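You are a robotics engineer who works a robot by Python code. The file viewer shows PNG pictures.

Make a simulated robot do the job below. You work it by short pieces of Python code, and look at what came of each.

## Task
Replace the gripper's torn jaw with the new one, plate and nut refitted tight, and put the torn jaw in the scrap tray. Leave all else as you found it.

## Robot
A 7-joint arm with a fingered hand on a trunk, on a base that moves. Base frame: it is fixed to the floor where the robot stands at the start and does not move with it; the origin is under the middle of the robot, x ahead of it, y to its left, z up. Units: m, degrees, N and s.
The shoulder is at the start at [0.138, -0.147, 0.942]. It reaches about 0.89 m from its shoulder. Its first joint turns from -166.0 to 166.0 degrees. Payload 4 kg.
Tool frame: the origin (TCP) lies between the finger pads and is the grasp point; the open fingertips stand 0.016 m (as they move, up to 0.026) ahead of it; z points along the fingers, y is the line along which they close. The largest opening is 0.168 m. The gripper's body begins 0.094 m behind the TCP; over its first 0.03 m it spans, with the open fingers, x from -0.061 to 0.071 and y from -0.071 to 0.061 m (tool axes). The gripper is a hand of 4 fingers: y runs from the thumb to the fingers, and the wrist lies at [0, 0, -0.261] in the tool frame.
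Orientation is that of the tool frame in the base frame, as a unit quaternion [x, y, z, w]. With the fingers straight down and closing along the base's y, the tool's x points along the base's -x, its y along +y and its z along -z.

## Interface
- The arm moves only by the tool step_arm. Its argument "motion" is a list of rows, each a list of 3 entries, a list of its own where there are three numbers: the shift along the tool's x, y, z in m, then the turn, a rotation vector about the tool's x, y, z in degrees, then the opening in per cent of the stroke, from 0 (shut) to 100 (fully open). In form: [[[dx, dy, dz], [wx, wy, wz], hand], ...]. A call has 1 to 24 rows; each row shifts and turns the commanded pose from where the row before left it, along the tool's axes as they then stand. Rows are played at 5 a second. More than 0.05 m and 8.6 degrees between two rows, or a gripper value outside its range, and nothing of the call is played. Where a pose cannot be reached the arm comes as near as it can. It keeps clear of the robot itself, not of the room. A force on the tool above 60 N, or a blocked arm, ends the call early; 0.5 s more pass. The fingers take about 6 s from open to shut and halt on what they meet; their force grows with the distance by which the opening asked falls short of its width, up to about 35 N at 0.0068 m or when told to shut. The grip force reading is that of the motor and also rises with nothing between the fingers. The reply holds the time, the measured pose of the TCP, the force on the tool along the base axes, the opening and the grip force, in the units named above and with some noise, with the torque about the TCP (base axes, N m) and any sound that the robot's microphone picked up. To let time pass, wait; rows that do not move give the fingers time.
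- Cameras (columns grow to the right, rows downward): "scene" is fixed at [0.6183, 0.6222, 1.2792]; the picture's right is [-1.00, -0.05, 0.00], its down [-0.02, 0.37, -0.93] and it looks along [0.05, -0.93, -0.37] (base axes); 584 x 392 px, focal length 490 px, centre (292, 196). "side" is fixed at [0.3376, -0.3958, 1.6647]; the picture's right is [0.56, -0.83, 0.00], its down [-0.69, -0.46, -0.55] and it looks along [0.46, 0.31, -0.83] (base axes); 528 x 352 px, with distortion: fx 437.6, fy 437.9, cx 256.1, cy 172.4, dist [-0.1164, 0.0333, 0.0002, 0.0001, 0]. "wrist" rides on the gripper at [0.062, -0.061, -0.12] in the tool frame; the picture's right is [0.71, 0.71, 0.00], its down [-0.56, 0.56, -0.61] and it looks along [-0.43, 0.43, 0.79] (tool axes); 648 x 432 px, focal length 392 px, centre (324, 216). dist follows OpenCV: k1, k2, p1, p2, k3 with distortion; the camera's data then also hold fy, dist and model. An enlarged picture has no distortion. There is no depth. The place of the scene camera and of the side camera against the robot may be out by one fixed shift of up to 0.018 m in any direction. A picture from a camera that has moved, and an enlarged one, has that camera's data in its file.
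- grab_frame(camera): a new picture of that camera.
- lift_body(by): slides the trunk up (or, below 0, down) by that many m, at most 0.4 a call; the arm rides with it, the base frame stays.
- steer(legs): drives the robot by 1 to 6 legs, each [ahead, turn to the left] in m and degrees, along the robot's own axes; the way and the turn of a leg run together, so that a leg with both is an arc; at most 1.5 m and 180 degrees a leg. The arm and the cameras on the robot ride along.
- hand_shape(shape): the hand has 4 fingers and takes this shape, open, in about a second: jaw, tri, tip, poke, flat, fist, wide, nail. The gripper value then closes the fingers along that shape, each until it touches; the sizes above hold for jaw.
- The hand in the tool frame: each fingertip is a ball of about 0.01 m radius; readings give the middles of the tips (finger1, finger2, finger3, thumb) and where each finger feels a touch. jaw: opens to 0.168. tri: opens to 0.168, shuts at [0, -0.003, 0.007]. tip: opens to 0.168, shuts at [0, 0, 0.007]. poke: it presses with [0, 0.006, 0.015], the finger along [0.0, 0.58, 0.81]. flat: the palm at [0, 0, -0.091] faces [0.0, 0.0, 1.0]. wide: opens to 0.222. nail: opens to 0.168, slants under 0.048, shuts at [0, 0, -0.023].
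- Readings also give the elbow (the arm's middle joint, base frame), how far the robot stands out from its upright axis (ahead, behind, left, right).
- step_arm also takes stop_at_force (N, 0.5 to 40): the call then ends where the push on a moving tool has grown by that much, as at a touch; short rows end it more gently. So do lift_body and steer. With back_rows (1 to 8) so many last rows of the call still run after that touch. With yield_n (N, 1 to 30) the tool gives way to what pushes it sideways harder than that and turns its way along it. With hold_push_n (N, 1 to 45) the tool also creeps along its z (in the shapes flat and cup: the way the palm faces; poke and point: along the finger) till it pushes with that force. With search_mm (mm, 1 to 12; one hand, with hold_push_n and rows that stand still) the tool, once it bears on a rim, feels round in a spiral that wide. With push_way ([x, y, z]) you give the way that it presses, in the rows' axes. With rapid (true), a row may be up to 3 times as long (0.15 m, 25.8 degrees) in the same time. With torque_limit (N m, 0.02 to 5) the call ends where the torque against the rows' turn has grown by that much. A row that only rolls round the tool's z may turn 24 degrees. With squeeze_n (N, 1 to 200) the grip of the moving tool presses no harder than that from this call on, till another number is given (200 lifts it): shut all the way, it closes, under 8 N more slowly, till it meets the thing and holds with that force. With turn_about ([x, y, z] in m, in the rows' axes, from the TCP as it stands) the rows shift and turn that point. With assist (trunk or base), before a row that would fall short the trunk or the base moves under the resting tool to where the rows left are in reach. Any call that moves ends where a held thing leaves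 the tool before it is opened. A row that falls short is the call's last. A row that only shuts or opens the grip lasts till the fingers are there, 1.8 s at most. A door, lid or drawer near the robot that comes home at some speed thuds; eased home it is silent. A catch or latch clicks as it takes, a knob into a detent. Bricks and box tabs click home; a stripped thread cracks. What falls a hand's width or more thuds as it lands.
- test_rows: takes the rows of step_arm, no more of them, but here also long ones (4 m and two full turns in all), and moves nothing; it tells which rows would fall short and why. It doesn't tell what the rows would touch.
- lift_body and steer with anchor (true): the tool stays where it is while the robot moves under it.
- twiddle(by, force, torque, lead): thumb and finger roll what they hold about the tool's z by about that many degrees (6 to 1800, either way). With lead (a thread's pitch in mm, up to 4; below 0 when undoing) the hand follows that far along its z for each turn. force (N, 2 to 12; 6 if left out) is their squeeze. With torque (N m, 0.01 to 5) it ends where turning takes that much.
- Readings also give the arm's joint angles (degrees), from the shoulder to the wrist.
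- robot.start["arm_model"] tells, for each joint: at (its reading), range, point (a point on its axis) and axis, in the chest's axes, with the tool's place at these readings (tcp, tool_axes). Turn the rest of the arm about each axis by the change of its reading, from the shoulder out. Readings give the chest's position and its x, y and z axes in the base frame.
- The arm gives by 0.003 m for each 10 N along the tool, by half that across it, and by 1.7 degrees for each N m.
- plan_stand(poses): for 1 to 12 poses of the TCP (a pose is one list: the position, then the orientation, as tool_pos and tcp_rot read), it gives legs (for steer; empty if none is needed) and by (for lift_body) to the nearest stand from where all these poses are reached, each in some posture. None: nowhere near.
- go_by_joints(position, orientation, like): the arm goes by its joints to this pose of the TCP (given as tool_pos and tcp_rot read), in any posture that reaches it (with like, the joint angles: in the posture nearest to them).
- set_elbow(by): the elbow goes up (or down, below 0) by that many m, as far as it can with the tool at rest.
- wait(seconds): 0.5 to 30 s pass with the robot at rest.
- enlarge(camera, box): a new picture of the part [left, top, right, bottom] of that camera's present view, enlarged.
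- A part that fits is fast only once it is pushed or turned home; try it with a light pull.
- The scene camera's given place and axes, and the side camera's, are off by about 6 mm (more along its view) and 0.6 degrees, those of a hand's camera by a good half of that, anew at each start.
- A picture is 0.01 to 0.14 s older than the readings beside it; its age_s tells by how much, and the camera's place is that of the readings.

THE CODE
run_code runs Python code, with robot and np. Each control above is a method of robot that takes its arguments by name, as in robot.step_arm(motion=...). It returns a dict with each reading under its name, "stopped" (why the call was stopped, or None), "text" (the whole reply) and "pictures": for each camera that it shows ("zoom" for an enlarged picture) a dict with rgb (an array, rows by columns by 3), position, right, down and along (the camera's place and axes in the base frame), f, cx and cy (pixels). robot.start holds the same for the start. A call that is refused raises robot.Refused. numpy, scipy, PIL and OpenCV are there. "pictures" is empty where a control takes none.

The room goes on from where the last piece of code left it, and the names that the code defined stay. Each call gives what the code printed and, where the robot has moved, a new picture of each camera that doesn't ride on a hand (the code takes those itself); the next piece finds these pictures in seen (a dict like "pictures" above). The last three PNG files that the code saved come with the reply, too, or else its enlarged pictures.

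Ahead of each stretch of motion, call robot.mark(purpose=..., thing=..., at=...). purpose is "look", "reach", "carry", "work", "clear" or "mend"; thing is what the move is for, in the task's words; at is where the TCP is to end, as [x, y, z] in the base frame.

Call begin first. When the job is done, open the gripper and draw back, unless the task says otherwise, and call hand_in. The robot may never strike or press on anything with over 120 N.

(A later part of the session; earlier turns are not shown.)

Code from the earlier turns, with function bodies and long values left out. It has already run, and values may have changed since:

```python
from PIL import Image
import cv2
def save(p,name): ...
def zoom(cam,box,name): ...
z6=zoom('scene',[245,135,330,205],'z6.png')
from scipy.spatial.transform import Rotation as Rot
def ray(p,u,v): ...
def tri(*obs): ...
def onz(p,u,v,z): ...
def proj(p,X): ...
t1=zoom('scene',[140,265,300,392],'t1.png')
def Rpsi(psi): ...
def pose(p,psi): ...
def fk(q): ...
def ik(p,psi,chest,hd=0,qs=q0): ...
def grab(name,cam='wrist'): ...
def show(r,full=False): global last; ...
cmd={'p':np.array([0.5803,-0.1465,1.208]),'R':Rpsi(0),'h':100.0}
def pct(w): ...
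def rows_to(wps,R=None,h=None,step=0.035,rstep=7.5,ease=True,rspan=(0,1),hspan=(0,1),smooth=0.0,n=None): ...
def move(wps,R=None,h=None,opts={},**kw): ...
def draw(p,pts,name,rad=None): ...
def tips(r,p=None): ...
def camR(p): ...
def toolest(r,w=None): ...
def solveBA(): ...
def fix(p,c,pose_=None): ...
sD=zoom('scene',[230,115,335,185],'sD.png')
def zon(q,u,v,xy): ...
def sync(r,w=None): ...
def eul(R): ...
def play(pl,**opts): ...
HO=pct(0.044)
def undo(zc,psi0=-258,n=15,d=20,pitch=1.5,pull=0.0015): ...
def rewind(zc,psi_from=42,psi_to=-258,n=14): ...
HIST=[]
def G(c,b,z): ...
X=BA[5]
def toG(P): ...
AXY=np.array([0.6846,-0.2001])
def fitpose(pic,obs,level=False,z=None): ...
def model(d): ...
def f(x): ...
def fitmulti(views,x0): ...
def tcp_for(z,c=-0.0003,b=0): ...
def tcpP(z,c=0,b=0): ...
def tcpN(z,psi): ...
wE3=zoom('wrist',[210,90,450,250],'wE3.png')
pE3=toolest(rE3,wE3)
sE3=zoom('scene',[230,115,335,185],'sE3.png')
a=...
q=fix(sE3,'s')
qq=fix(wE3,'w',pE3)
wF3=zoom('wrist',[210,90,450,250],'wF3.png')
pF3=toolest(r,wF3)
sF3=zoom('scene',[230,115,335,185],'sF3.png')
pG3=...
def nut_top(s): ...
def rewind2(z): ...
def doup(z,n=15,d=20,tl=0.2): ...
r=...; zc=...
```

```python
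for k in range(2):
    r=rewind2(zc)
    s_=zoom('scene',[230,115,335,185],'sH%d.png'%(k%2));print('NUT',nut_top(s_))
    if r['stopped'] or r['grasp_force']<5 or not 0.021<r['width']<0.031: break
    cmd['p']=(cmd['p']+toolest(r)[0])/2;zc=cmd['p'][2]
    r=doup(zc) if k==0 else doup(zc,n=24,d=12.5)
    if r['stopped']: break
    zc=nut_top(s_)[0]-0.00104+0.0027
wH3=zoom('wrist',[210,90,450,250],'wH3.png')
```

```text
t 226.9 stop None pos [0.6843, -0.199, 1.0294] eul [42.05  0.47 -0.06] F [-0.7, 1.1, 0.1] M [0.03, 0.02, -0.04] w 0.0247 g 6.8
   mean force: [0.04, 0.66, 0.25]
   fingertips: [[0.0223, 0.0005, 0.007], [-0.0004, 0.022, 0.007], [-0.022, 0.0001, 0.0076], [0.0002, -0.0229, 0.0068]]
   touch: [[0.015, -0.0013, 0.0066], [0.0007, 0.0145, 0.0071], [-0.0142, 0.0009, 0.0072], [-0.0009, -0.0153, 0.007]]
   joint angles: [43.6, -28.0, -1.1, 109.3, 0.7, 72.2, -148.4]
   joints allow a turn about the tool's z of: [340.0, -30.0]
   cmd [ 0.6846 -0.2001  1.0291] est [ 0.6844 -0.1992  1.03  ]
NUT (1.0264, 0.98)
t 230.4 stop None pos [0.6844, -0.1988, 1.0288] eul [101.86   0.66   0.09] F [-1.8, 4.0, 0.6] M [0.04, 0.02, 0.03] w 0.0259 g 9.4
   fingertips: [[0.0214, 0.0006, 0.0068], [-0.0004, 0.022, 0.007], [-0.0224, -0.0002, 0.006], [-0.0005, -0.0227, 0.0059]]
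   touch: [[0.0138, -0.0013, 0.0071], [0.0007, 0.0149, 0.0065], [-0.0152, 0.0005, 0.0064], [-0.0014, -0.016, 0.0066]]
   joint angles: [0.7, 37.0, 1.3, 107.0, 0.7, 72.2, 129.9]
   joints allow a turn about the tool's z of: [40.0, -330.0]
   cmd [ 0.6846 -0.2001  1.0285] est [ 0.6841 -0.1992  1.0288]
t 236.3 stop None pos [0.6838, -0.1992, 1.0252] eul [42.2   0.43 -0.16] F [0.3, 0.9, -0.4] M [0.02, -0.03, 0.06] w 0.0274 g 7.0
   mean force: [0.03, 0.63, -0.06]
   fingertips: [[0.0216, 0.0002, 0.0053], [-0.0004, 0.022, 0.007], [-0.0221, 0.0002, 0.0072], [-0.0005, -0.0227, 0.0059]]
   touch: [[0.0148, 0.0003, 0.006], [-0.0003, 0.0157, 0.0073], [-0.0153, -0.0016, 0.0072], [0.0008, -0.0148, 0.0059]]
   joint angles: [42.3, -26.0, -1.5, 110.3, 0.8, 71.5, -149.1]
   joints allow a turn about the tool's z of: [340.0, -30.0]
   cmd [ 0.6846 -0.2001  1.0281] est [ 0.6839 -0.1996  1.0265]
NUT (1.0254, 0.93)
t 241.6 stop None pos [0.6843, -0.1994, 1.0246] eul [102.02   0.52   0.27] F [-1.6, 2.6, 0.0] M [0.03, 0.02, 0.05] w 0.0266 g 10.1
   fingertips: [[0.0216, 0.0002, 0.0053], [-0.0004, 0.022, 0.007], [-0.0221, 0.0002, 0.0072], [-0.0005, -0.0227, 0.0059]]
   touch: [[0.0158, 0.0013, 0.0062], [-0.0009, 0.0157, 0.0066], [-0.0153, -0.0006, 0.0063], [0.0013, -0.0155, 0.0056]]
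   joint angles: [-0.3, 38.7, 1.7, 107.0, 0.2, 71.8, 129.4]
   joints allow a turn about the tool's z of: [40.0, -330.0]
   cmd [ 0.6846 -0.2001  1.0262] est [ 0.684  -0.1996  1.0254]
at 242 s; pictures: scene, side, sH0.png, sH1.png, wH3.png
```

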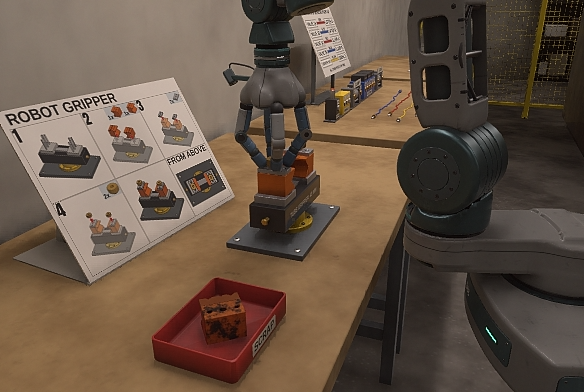

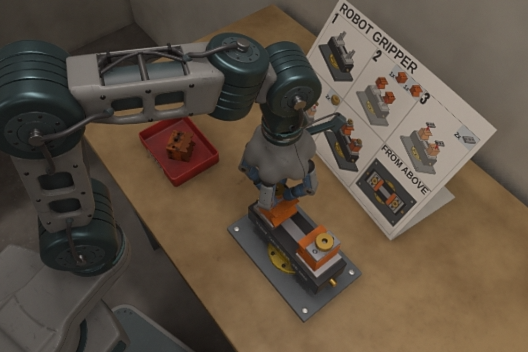

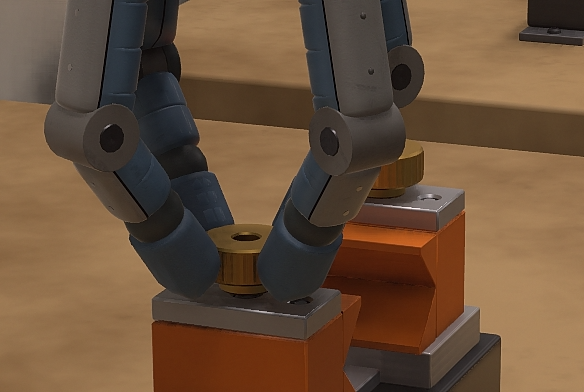

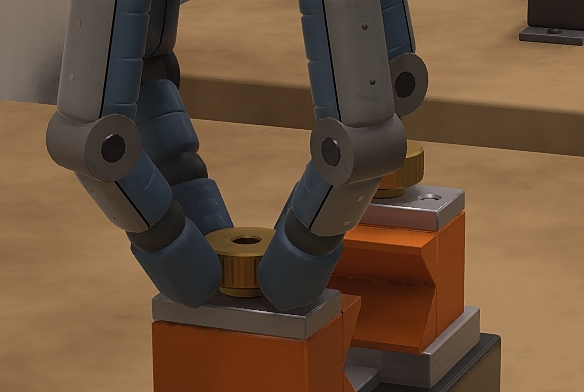

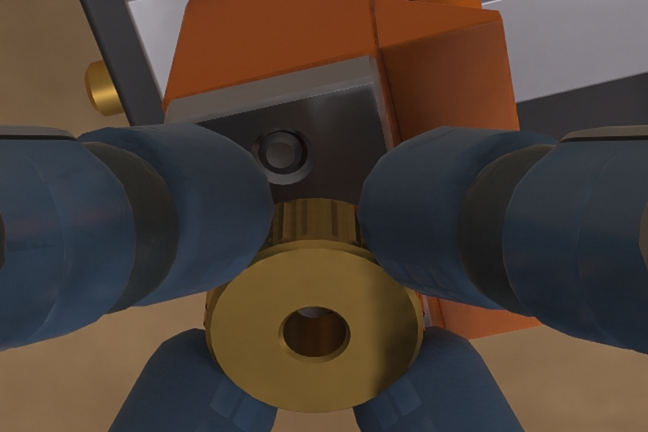

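```python
z=cmd['p'][2]
pl=[(np.r_[AXY,z],Rpsi(-258-5*i),0) for i in range(1,7)]
r=play(pl+[pl[-1]]*2,torque_limit=0.2)
wH3=zoom('wrist',[210,90,450,250],'wH3.png')
s_=zoom('scene',[250,145,305,182],'sH0.png')
```

```text
t 243.7 stop None pos [0.6844, -0.1992, 1.0246] eul [72.18  0.32  0.05] F [-3.0, 3.2, -0.3] M [0.03, 0.01, 0.05] w 0.0267 g 10.5
   mean force: [-2.82, 2.89, 0.12]
   fingertips: [[0.0216, 0.0002, 0.0053], [-0.0004, 0.022, 0.007], [-0.0221, 0.0002, 0.0072], [-0.0005, -0.0227, 0.0059]]
   touch: [[0.0146, 0.0003, 0.006], [-0.0004, 0.0146, 0.0061], [-0.0146, -0.0012, 0.0065], [0.0014, -0.0146, 0.0053]]
   joint angles: [-3.9, 43.5, 2.9, 105.5, 0.4, 71.8, 158.0]
   joints allow a turn about the tool's z of: [10.0, -360.0]
   cmd [ 0.6846 -0.2001  1.0262] est [ 0.6842 -0.1995  1.0257]
at 244 s; pictures: scene, side, wH3.png, sH0.png
```

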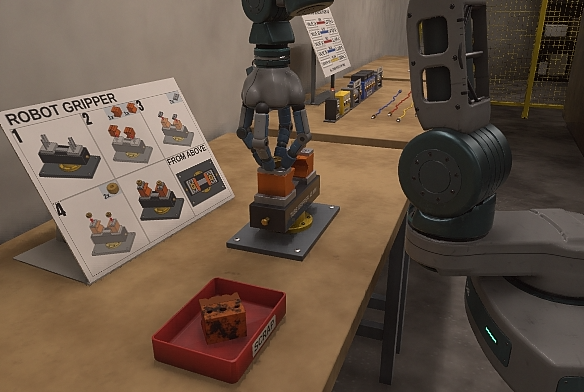

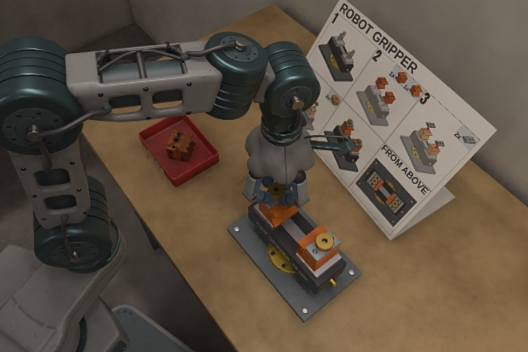

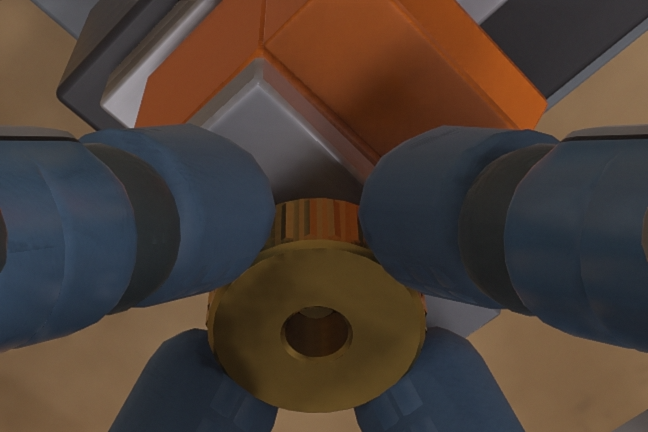

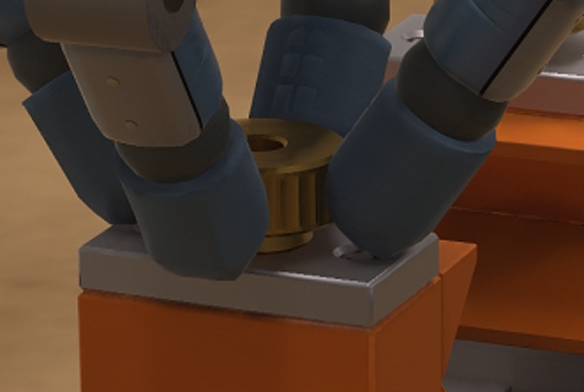

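```python
z=1.0268
pl=[(cmd['p'].copy(),Rpsi(-288),HO)]+[(np.r_[AXY,z],Rpsi(-288+20*i),HO) for i in range(1,13)]+[(np.r_[AXY,z],Rpsi(-48),0)]*3
r=play(pl,squeeze_n=15)
s_=zoom('scene',[230,115,335,185],'sH1.png');print('NUT',nut_top(s_))
wI3=zoom('wrist',[270,150,375,220],'wI3.png')
if not r['stopped'] and r['grasp_force']>5:
    pl=[(np.r_[AXY,z-0.00125*8*i/360],Rpsi(-48-8*i),0) for i in range(1,25)]
    r=play(pl,torque_limit=0.25)
    wJ3=zoom('wrist',[270,150,375,220],'wJ3.png')
```

```text
t 249.4 stop None pos [0.6843, -0.2003, 1.0267] eul [-47.8    0.09  -0.21] F [-1.2, 1.1, -0.8] M [0.06, -0.03, -0.03] w 0.024 g 10.1
   mean force: [-1.07, 0.8, 0.01]
   fingertips: [[0.0217, 0.0003, 0.0072], [0.0001, 0.0229, 0.0075], [-0.0216, 0.0, 0.0062], [0.0005, -0.0212, 0.005]]
   touch: [[0.0161, -0.0004, 0.0065], [0.0007, 0.0159, 0.007], [-0.0142, 0.0007, 0.0062], [0.0004, -0.0138, 0.0062]]
   joint angles: [27.8, -3.8, -4.0, 112.7, 0.9, 71.4, -67.0]
   joints allow a turn about the tool's z of: [260.0, -120.0]
   cmd [ 0.6846 -0.2001  1.0268] est [ 0.684  -0.2005  1.028 ]
NUT (1.0241, 0.88)
t 252.0 stop stopped in row 9: the torque grew by the amount asked; the commanded pose is now the measured one pos [0.6844, -0.199, 1.0277] eul [-113.83    0.38    0.16] F [-1.7, -0.1, -1.4] M [0.0, -0.01, 0.1] w 0.0245 g 14.3
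   fingertips: [[0.0213, 0.0, 0.0065], [0.0, 0.0214, 0.0074], [-0.0216, 0.0, 0.0062], [0.0005, -0.0212, 0.005]]
   touch: [[0.0145, 0.0, 0.0076], [-0.0008, 0.0153, 0.0071], [-0.0146, 0.0002, 0.0061], [-0.0004, -0.0149, 0.006]]
   joint angles: [18.1, 11.8, -3.4, 112.2, -0.4, 71.5, -5.6]
   joints allow a turn about the tool's z of: [190.0, -180.0]
   stopped in row 9: the torque grew by the amount asked; the commanded pose is now the measured one
   cmd [ 0.6841 -0.1995  1.0282] est [ 0.6841 -0.1995  1.0282]
at 252 s; pictures: scene, side, sH1.png, wI3.png, wJ3.png
```

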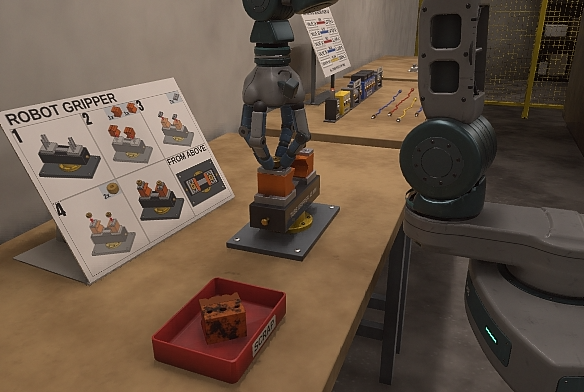

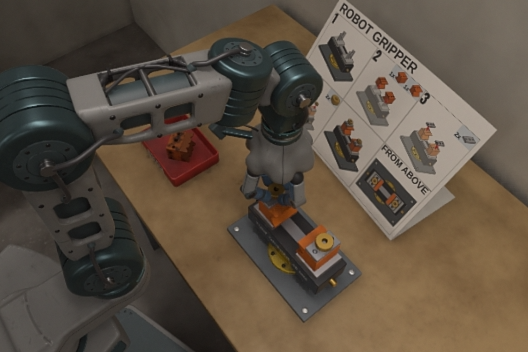

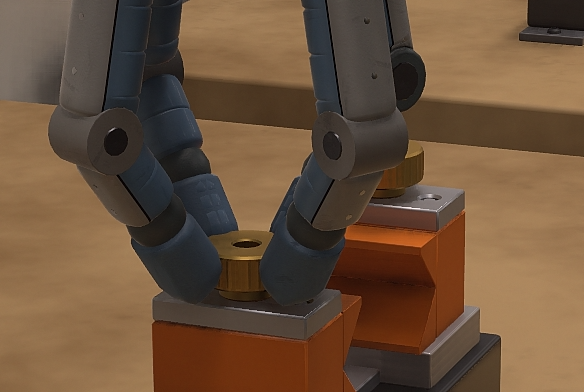

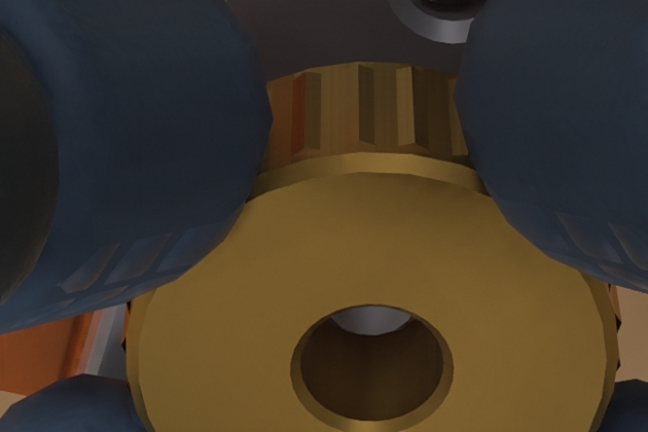

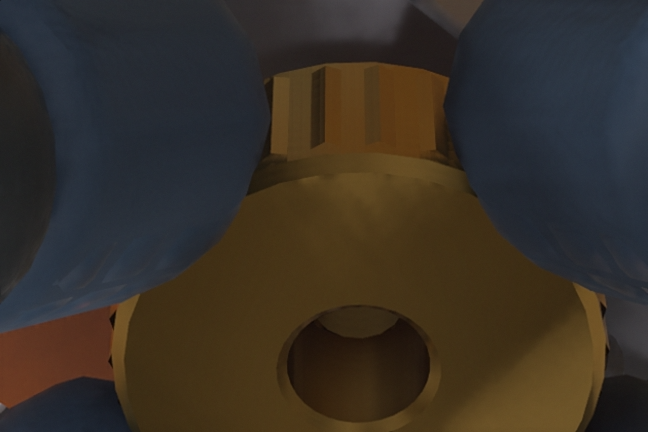

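```python
psi=eul(cmd['R'])[0];Rb=cmd['R'];pb=cmd['p'].copy();ims=[wJ3]
for i in range(1,7):
    Rn=Rot.from_euler('z',-2*i,degrees=True)*Rb
    r=play([(pb,Rn,0)])
    ims.append(robot.enlarge(camera='wrist',box=[270,150,375,220])['pictures']['zoom'])
    if r['stopped'] or r['moment'][2]>0.36: break
Image.fromarray(np.concatenate([np.clip(p['rgb'][40:190,200:520].astype(float)*1.8,0,255).astype(np.uint8) for p in ims],0)).save('a.png')
z6b=robot.enlarge(camera='scene',box=[245,135,330,205])['pictures']['zoom']
Image.fromarray(np.concatenate([cv2.resize(s['rgb'][105:240,150:300],None,fx=3.5,fy=3.5,interpolation=cv2.INTER_CUBIC) for s in (z6,z6b)],1)).save('b.png')
```

```text
t 252.7 stop None pos [0.6845, -0.1991, 1.0277] eul [-115.74    0.24    0.39] F [-3.2, 0.2, 0.4] M [0.01, 0.02, 0.23] w 0.0244 g 15.2
   fingertips: [[0.0213, 0.0, 0.0065], [-0.0004, 0.0205, 0.0069], [-0.0216, 0.0, 0.0062], [0.0005, -0.0212, 0.005]]
   touch: [[0.015, -0.0001, 0.0067], [0.0002, 0.0151, 0.0069], [-0.0156, -0.0003, 0.0054], [-0.0001, -0.0151, 0.0056]]
   joint angles: [17.8, 12.3, -3.3, 112.1, -0.6, 71.6, -3.7]
   joints allow a turn about the tool's z of: [190.0, -180.0]
   cmd [ 0.6841 -0.1995  1.0282] est [ 0.684  -0.1994  1.0282]
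t 253.4 stop None pos [0.6846, -0.199, 1.0277] eul [-117.74    0.18    0.29] F [-3.0, -0.6, 0.2] M [0.03, -0.01, 0.3] w 0.0244 g 14.8
   fingertips: [[0.0213, 0.0, 0.0065], [-0.0004, 0.0205, 0.0069], [-0.0216, 0.0, 0.0062], [0.0005, -0.0212, 0.005]]
   touch: [[0.0146, -0.0003, 0.0064], [-0.0009, 0.0148, 0.0073], [-0.0149, 0.0001, 0.0054], [0.0002, -0.0151, 0.0058]]
   joint angles: [17.5, 12.8, -3.2, 112.0, -0.7, 71.6, -1.8]
   joints allow a turn about the tool's z of: [180.0, -190.0]
   cmd [ 0.6841 -0.1995  1.0282] est [ 0.6842 -0.1994  1.0282]
t 254.1 stop None pos [0.6846, -0.199, 1.0278] eul [-119.74    0.29    0.5 ] F [-3.6, -1.2, 0.4] M [-0.02, 0.02, 0.33] w 0.0244 g 15.3
   fingertips: [[0.0213, 0.0, 0.0065], [-0.0004, 0.0205, 0.0069], [-0.0216, 0.0, 0.0062], [0.0005, -0.0212, 0.005]]
   touch: [[0.0146, 0.0007, 0.007], [0.0003, 0.0151, 0.0063], [-0.0151, 0.0008, 0.0052], [0.0003, -0.0147, 0.0067]]
   joint angles: [17.2, 13.2, -3.1, 111.9, -0.7, 71.8, 0.0]
   joints allow a turn about the tool's z of: [180.0, -190.0]
   cmd [ 0.6841 -0.1995  1.0282] est [ 0.684  -0.1992  1.0282]
t 254.8 stop None pos [0.6847, -0.1989, 1.0279] eul [-121.59    0.28    0.5 ] F [-3.0, -1.1, 0.1] M [0.0, 0.01, 0.34] w 0.0244 g 14.7
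   fingertips: [[0.0213, 0.0, 0.0065], [-0.0004, 0.0205, 0.0069], [-0.0216, 0.0, 0.0062], [0.0005, -0.0212, 0.005]]
   touch: [[0.015, -0.0009, 0.0065], [0.0004, 0.0146, 0.0068], [-0.0153, 0.0, 0.0059], [-0.0001, -0.0148, 0.0065]]
   joint angles: [16.9, 13.7, -3.0, 111.7, -0.8, 71.9, 1.9]
   joints allow a turn about the tool's z of: [180.0, -190.0]
   cmd [ 0.6841 -0.1995  1.0282] est [ 0.6843 -0.1992  1.0285]
t 255.5 stop None pos [0.6846, -0.1989, 1.028] eul [-123.54    0.32    0.35] F [-1.3, 0.1, -0.4] M [0.04, -0.02, 0.38] w 0.0239 g 15.2
   fingertips: [[0.0213, 0.0, 0.0065], [-0.0004, 0.0205, 0.0069], [-0.0216, 0.0, 0.0062], [0.0005, -0.0212, 0.005]]
   touch: [[0.0155, -0.0001, 0.007], [-0.0008, 0.0154, 0.0075], [-0.0151, 0.0005, 0.0059], [-0.0001, -0.014, 0.0053]]
   joint angles: [16.6, 14.0, -3.1, 111.9, -0.3, 71.7, 3.4]
   joints allow a turn about the tool's z of: [180.0, -190.0]
   cmd [ 0.6841 -0.1995  1.0282] est [ 0.6841 -0.1993  1.0282]
at 255 s; pictures: scene, side, a.png, b.png
```

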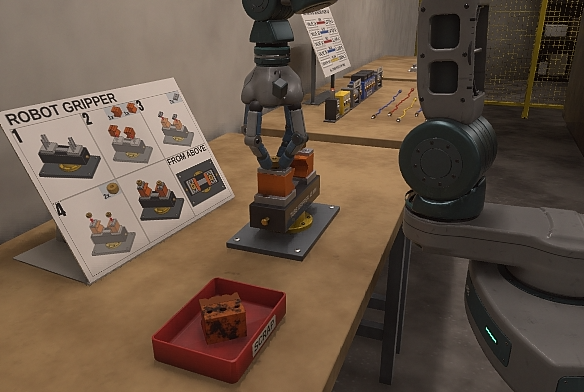

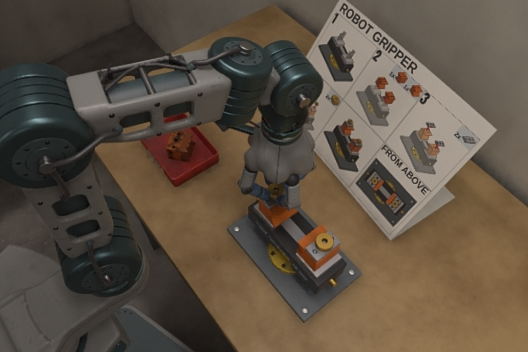

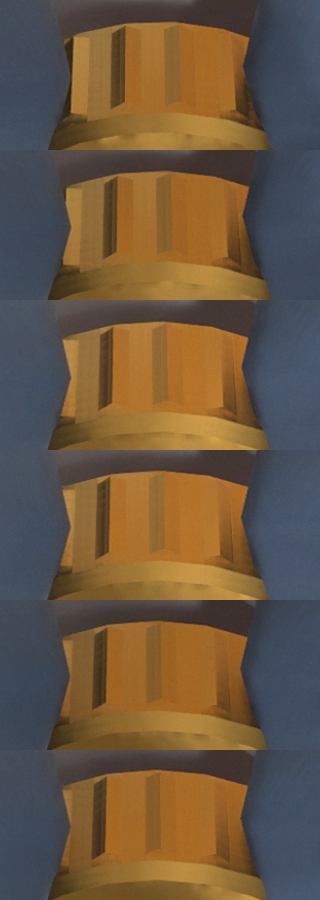

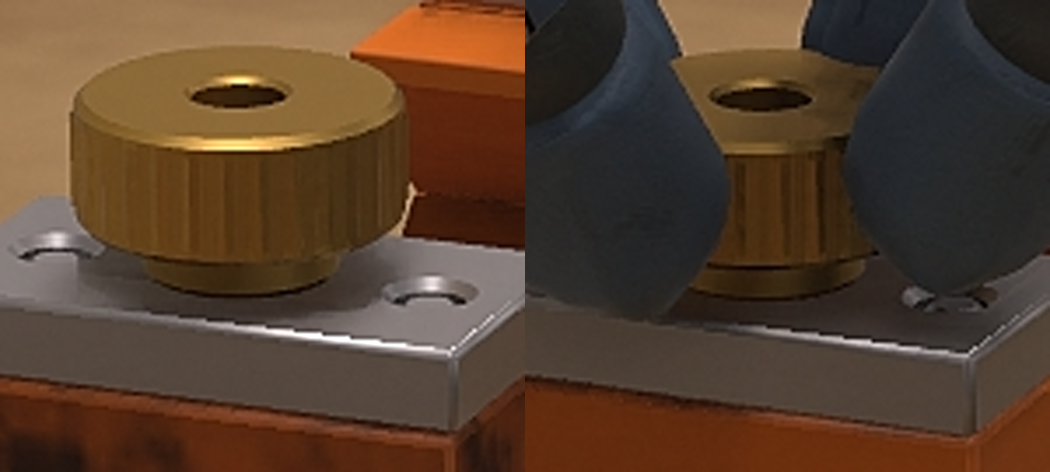

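```python
robot.mark(purpose='clear',thing='nut',at=[0.58,-0.13,1.16])
r=play([(cmd['p'],cmd['R'],pct(0.07))])
z6c=zoom('scene',[245,135,330,205],'z6c.png')
z5c=zoom('side',[245,172,325,232],'z5c.png')
wK3=zoom('wrist',[200,70,455,240],'wK3.png')
```

```text
t 257.2 stop None pos [0.6847, -0.199, 1.0276] eul [-124.05    0.42    0.3 ] F [0.2, -0.1, -0.3] M [-0.01, -0.05, 0.0] w 0.0701 g 0.0
   mean force: [-0.27, 0.14, -0.75]
   fingertips: [[0.0446, 0.0001, 0.0077], [0.0, 0.045, 0.007], [-0.0454, 0.0, 0.0067], [-0.0001, -0.0435, 0.0071]]
   joint angles: [16.5, 14.1, -3.0, 111.8, -0.2, 71.7, 3.9]
   joints allow a turn about the tool's z of: [180.0, -190.0]
   cmd [ 0.6841 -0.1995  1.0282] est [ 0.6843 -0.1994  1.028 ]
at 257 s; pictures: scene, side, z6c.png, z5c.png, wK3.png
```

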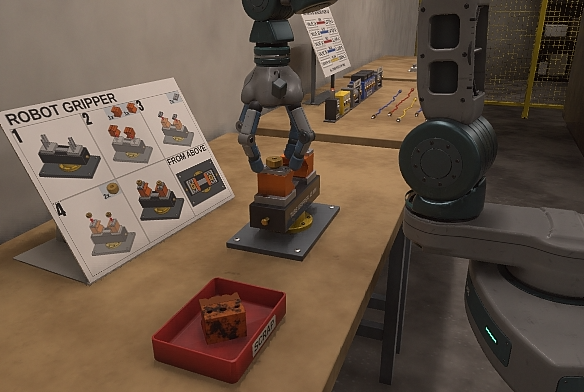

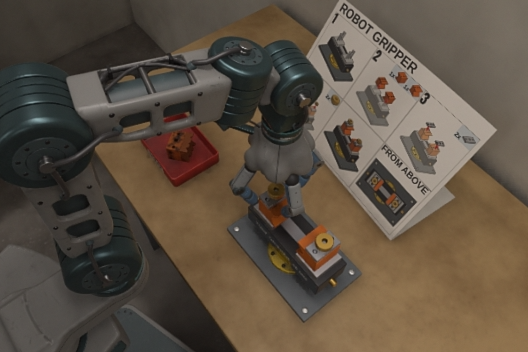

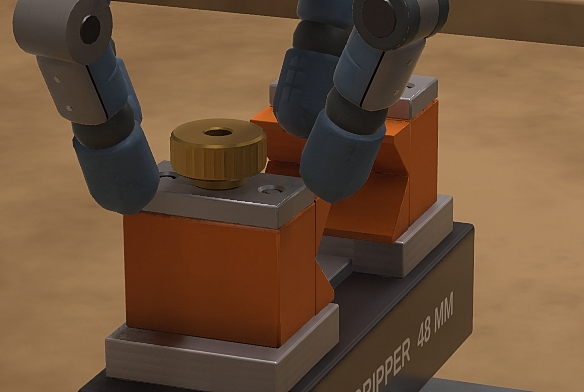

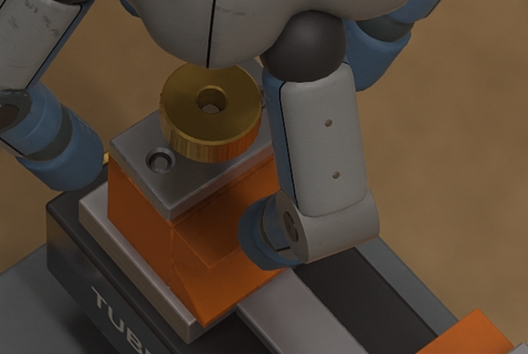

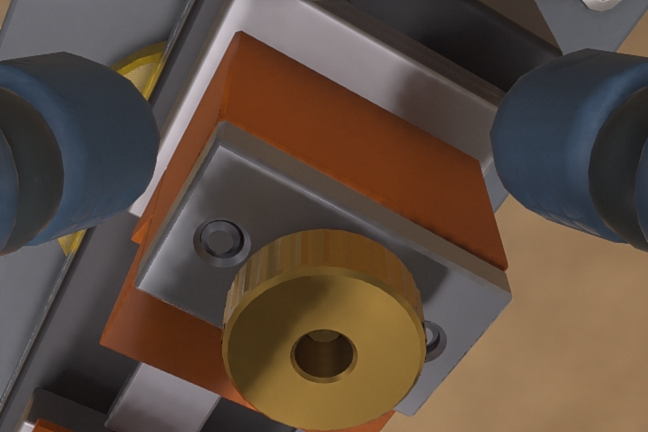

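```python
move([np.r_[cmd['p'][:2],1.10],[0.60,-0.13,1.17]],h=pct(0.12),smooth=0.04,hspan=(0.25,0.5),step=0.03)
f1=zoom('scene',[245,135,330,205],'f1.png')
f2=zoom('side',[220,170,370,325],'f2.png')
f3=zoom('scene',[140,265,300,392],'f3.png')
def shift(a,b,box):
    l,t,r_,bt=box
    A=cv2.cvtColor(a['rgb'][t:bt,l:r_],cv2.COLOR_RGB2GRAY).astype(np.float32);B=cv2.cvtColor(b['rgb'][t:bt,l:r_],cv2.COLOR_RGB2GRAY).astype(np.float32)
    w=np.eye(2,3,dtype=np.float32);c,w=cv2.findTransformECC(A,B,w,cv2.MOTION_TRANSLATION);return w[:,2],round(c,3)
print('px shift (0.33 mm/px): nut',shift(z6,f1,(180,120,255,155)),'other nut',shift(z6,f1,(315,25,395,80)),'slide',shift(z6,f1,(100,345,300,392)),'tray',shift(t1,f3,(380,140,500,300)))
```

```text
t 259.5 stop None pos [0.6002, -0.1301, 1.1687] eul [-124.05    0.42    0.3 ] F [0.3, 0.1, -0.5] M [0.02, 0.02, 0.0] w 0.1208 g 0.0
   fingertips: [[0.069, -0.0002, 0.0076], [-0.0002, 0.0689, 0.008], [-0.0683, 0.0001, 0.0071], [0.0001, -0.0692, 0.0061]]
   joint angles: [9.6, 21.1, -23.5, 102.2, 0.3, 101.7, 3.2]
   joints allow a turn about the tool's z of: [180.0, -200.0]
   cmd [ 0.6  -0.13  1.17]
px shift (0.33 mm/px): nut (array([0.22  , 0.3798], dtype=float32), 0.985) other nut (array([-0.0251,  0.1378], dtype=float32), 0.995) slide (array([-0.1413, -0.1524], dtype=float32), 0.99) tray (array([-0.122 ,  0.0702], dtype=float32), 0.992)
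at 259 s; pictures: scene, side, f1.png, f2.png, f3.png
```

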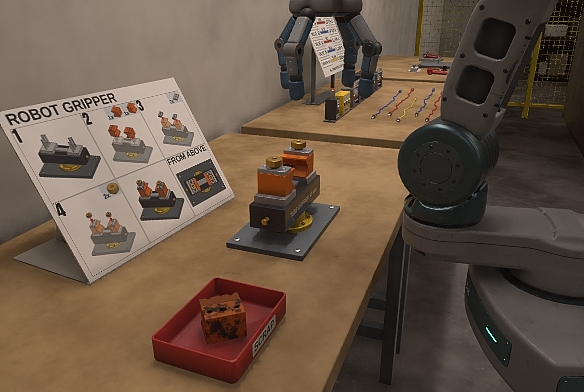

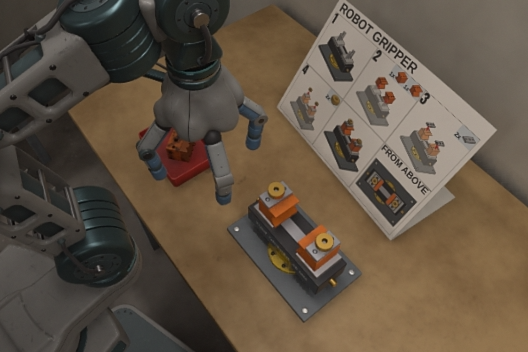

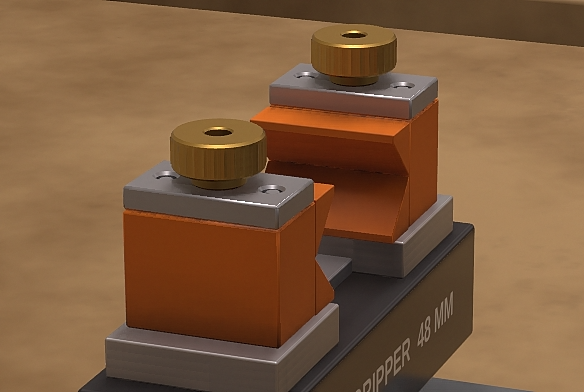

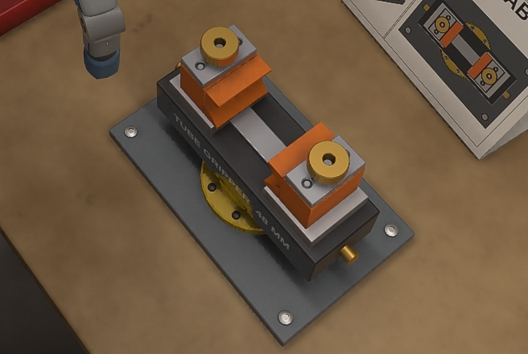

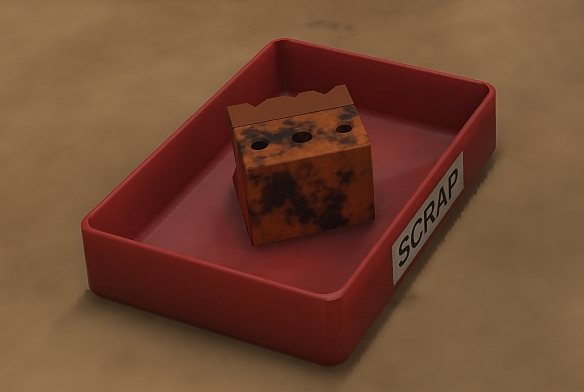

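Request:
hand_in()

```text
Handed in.
```

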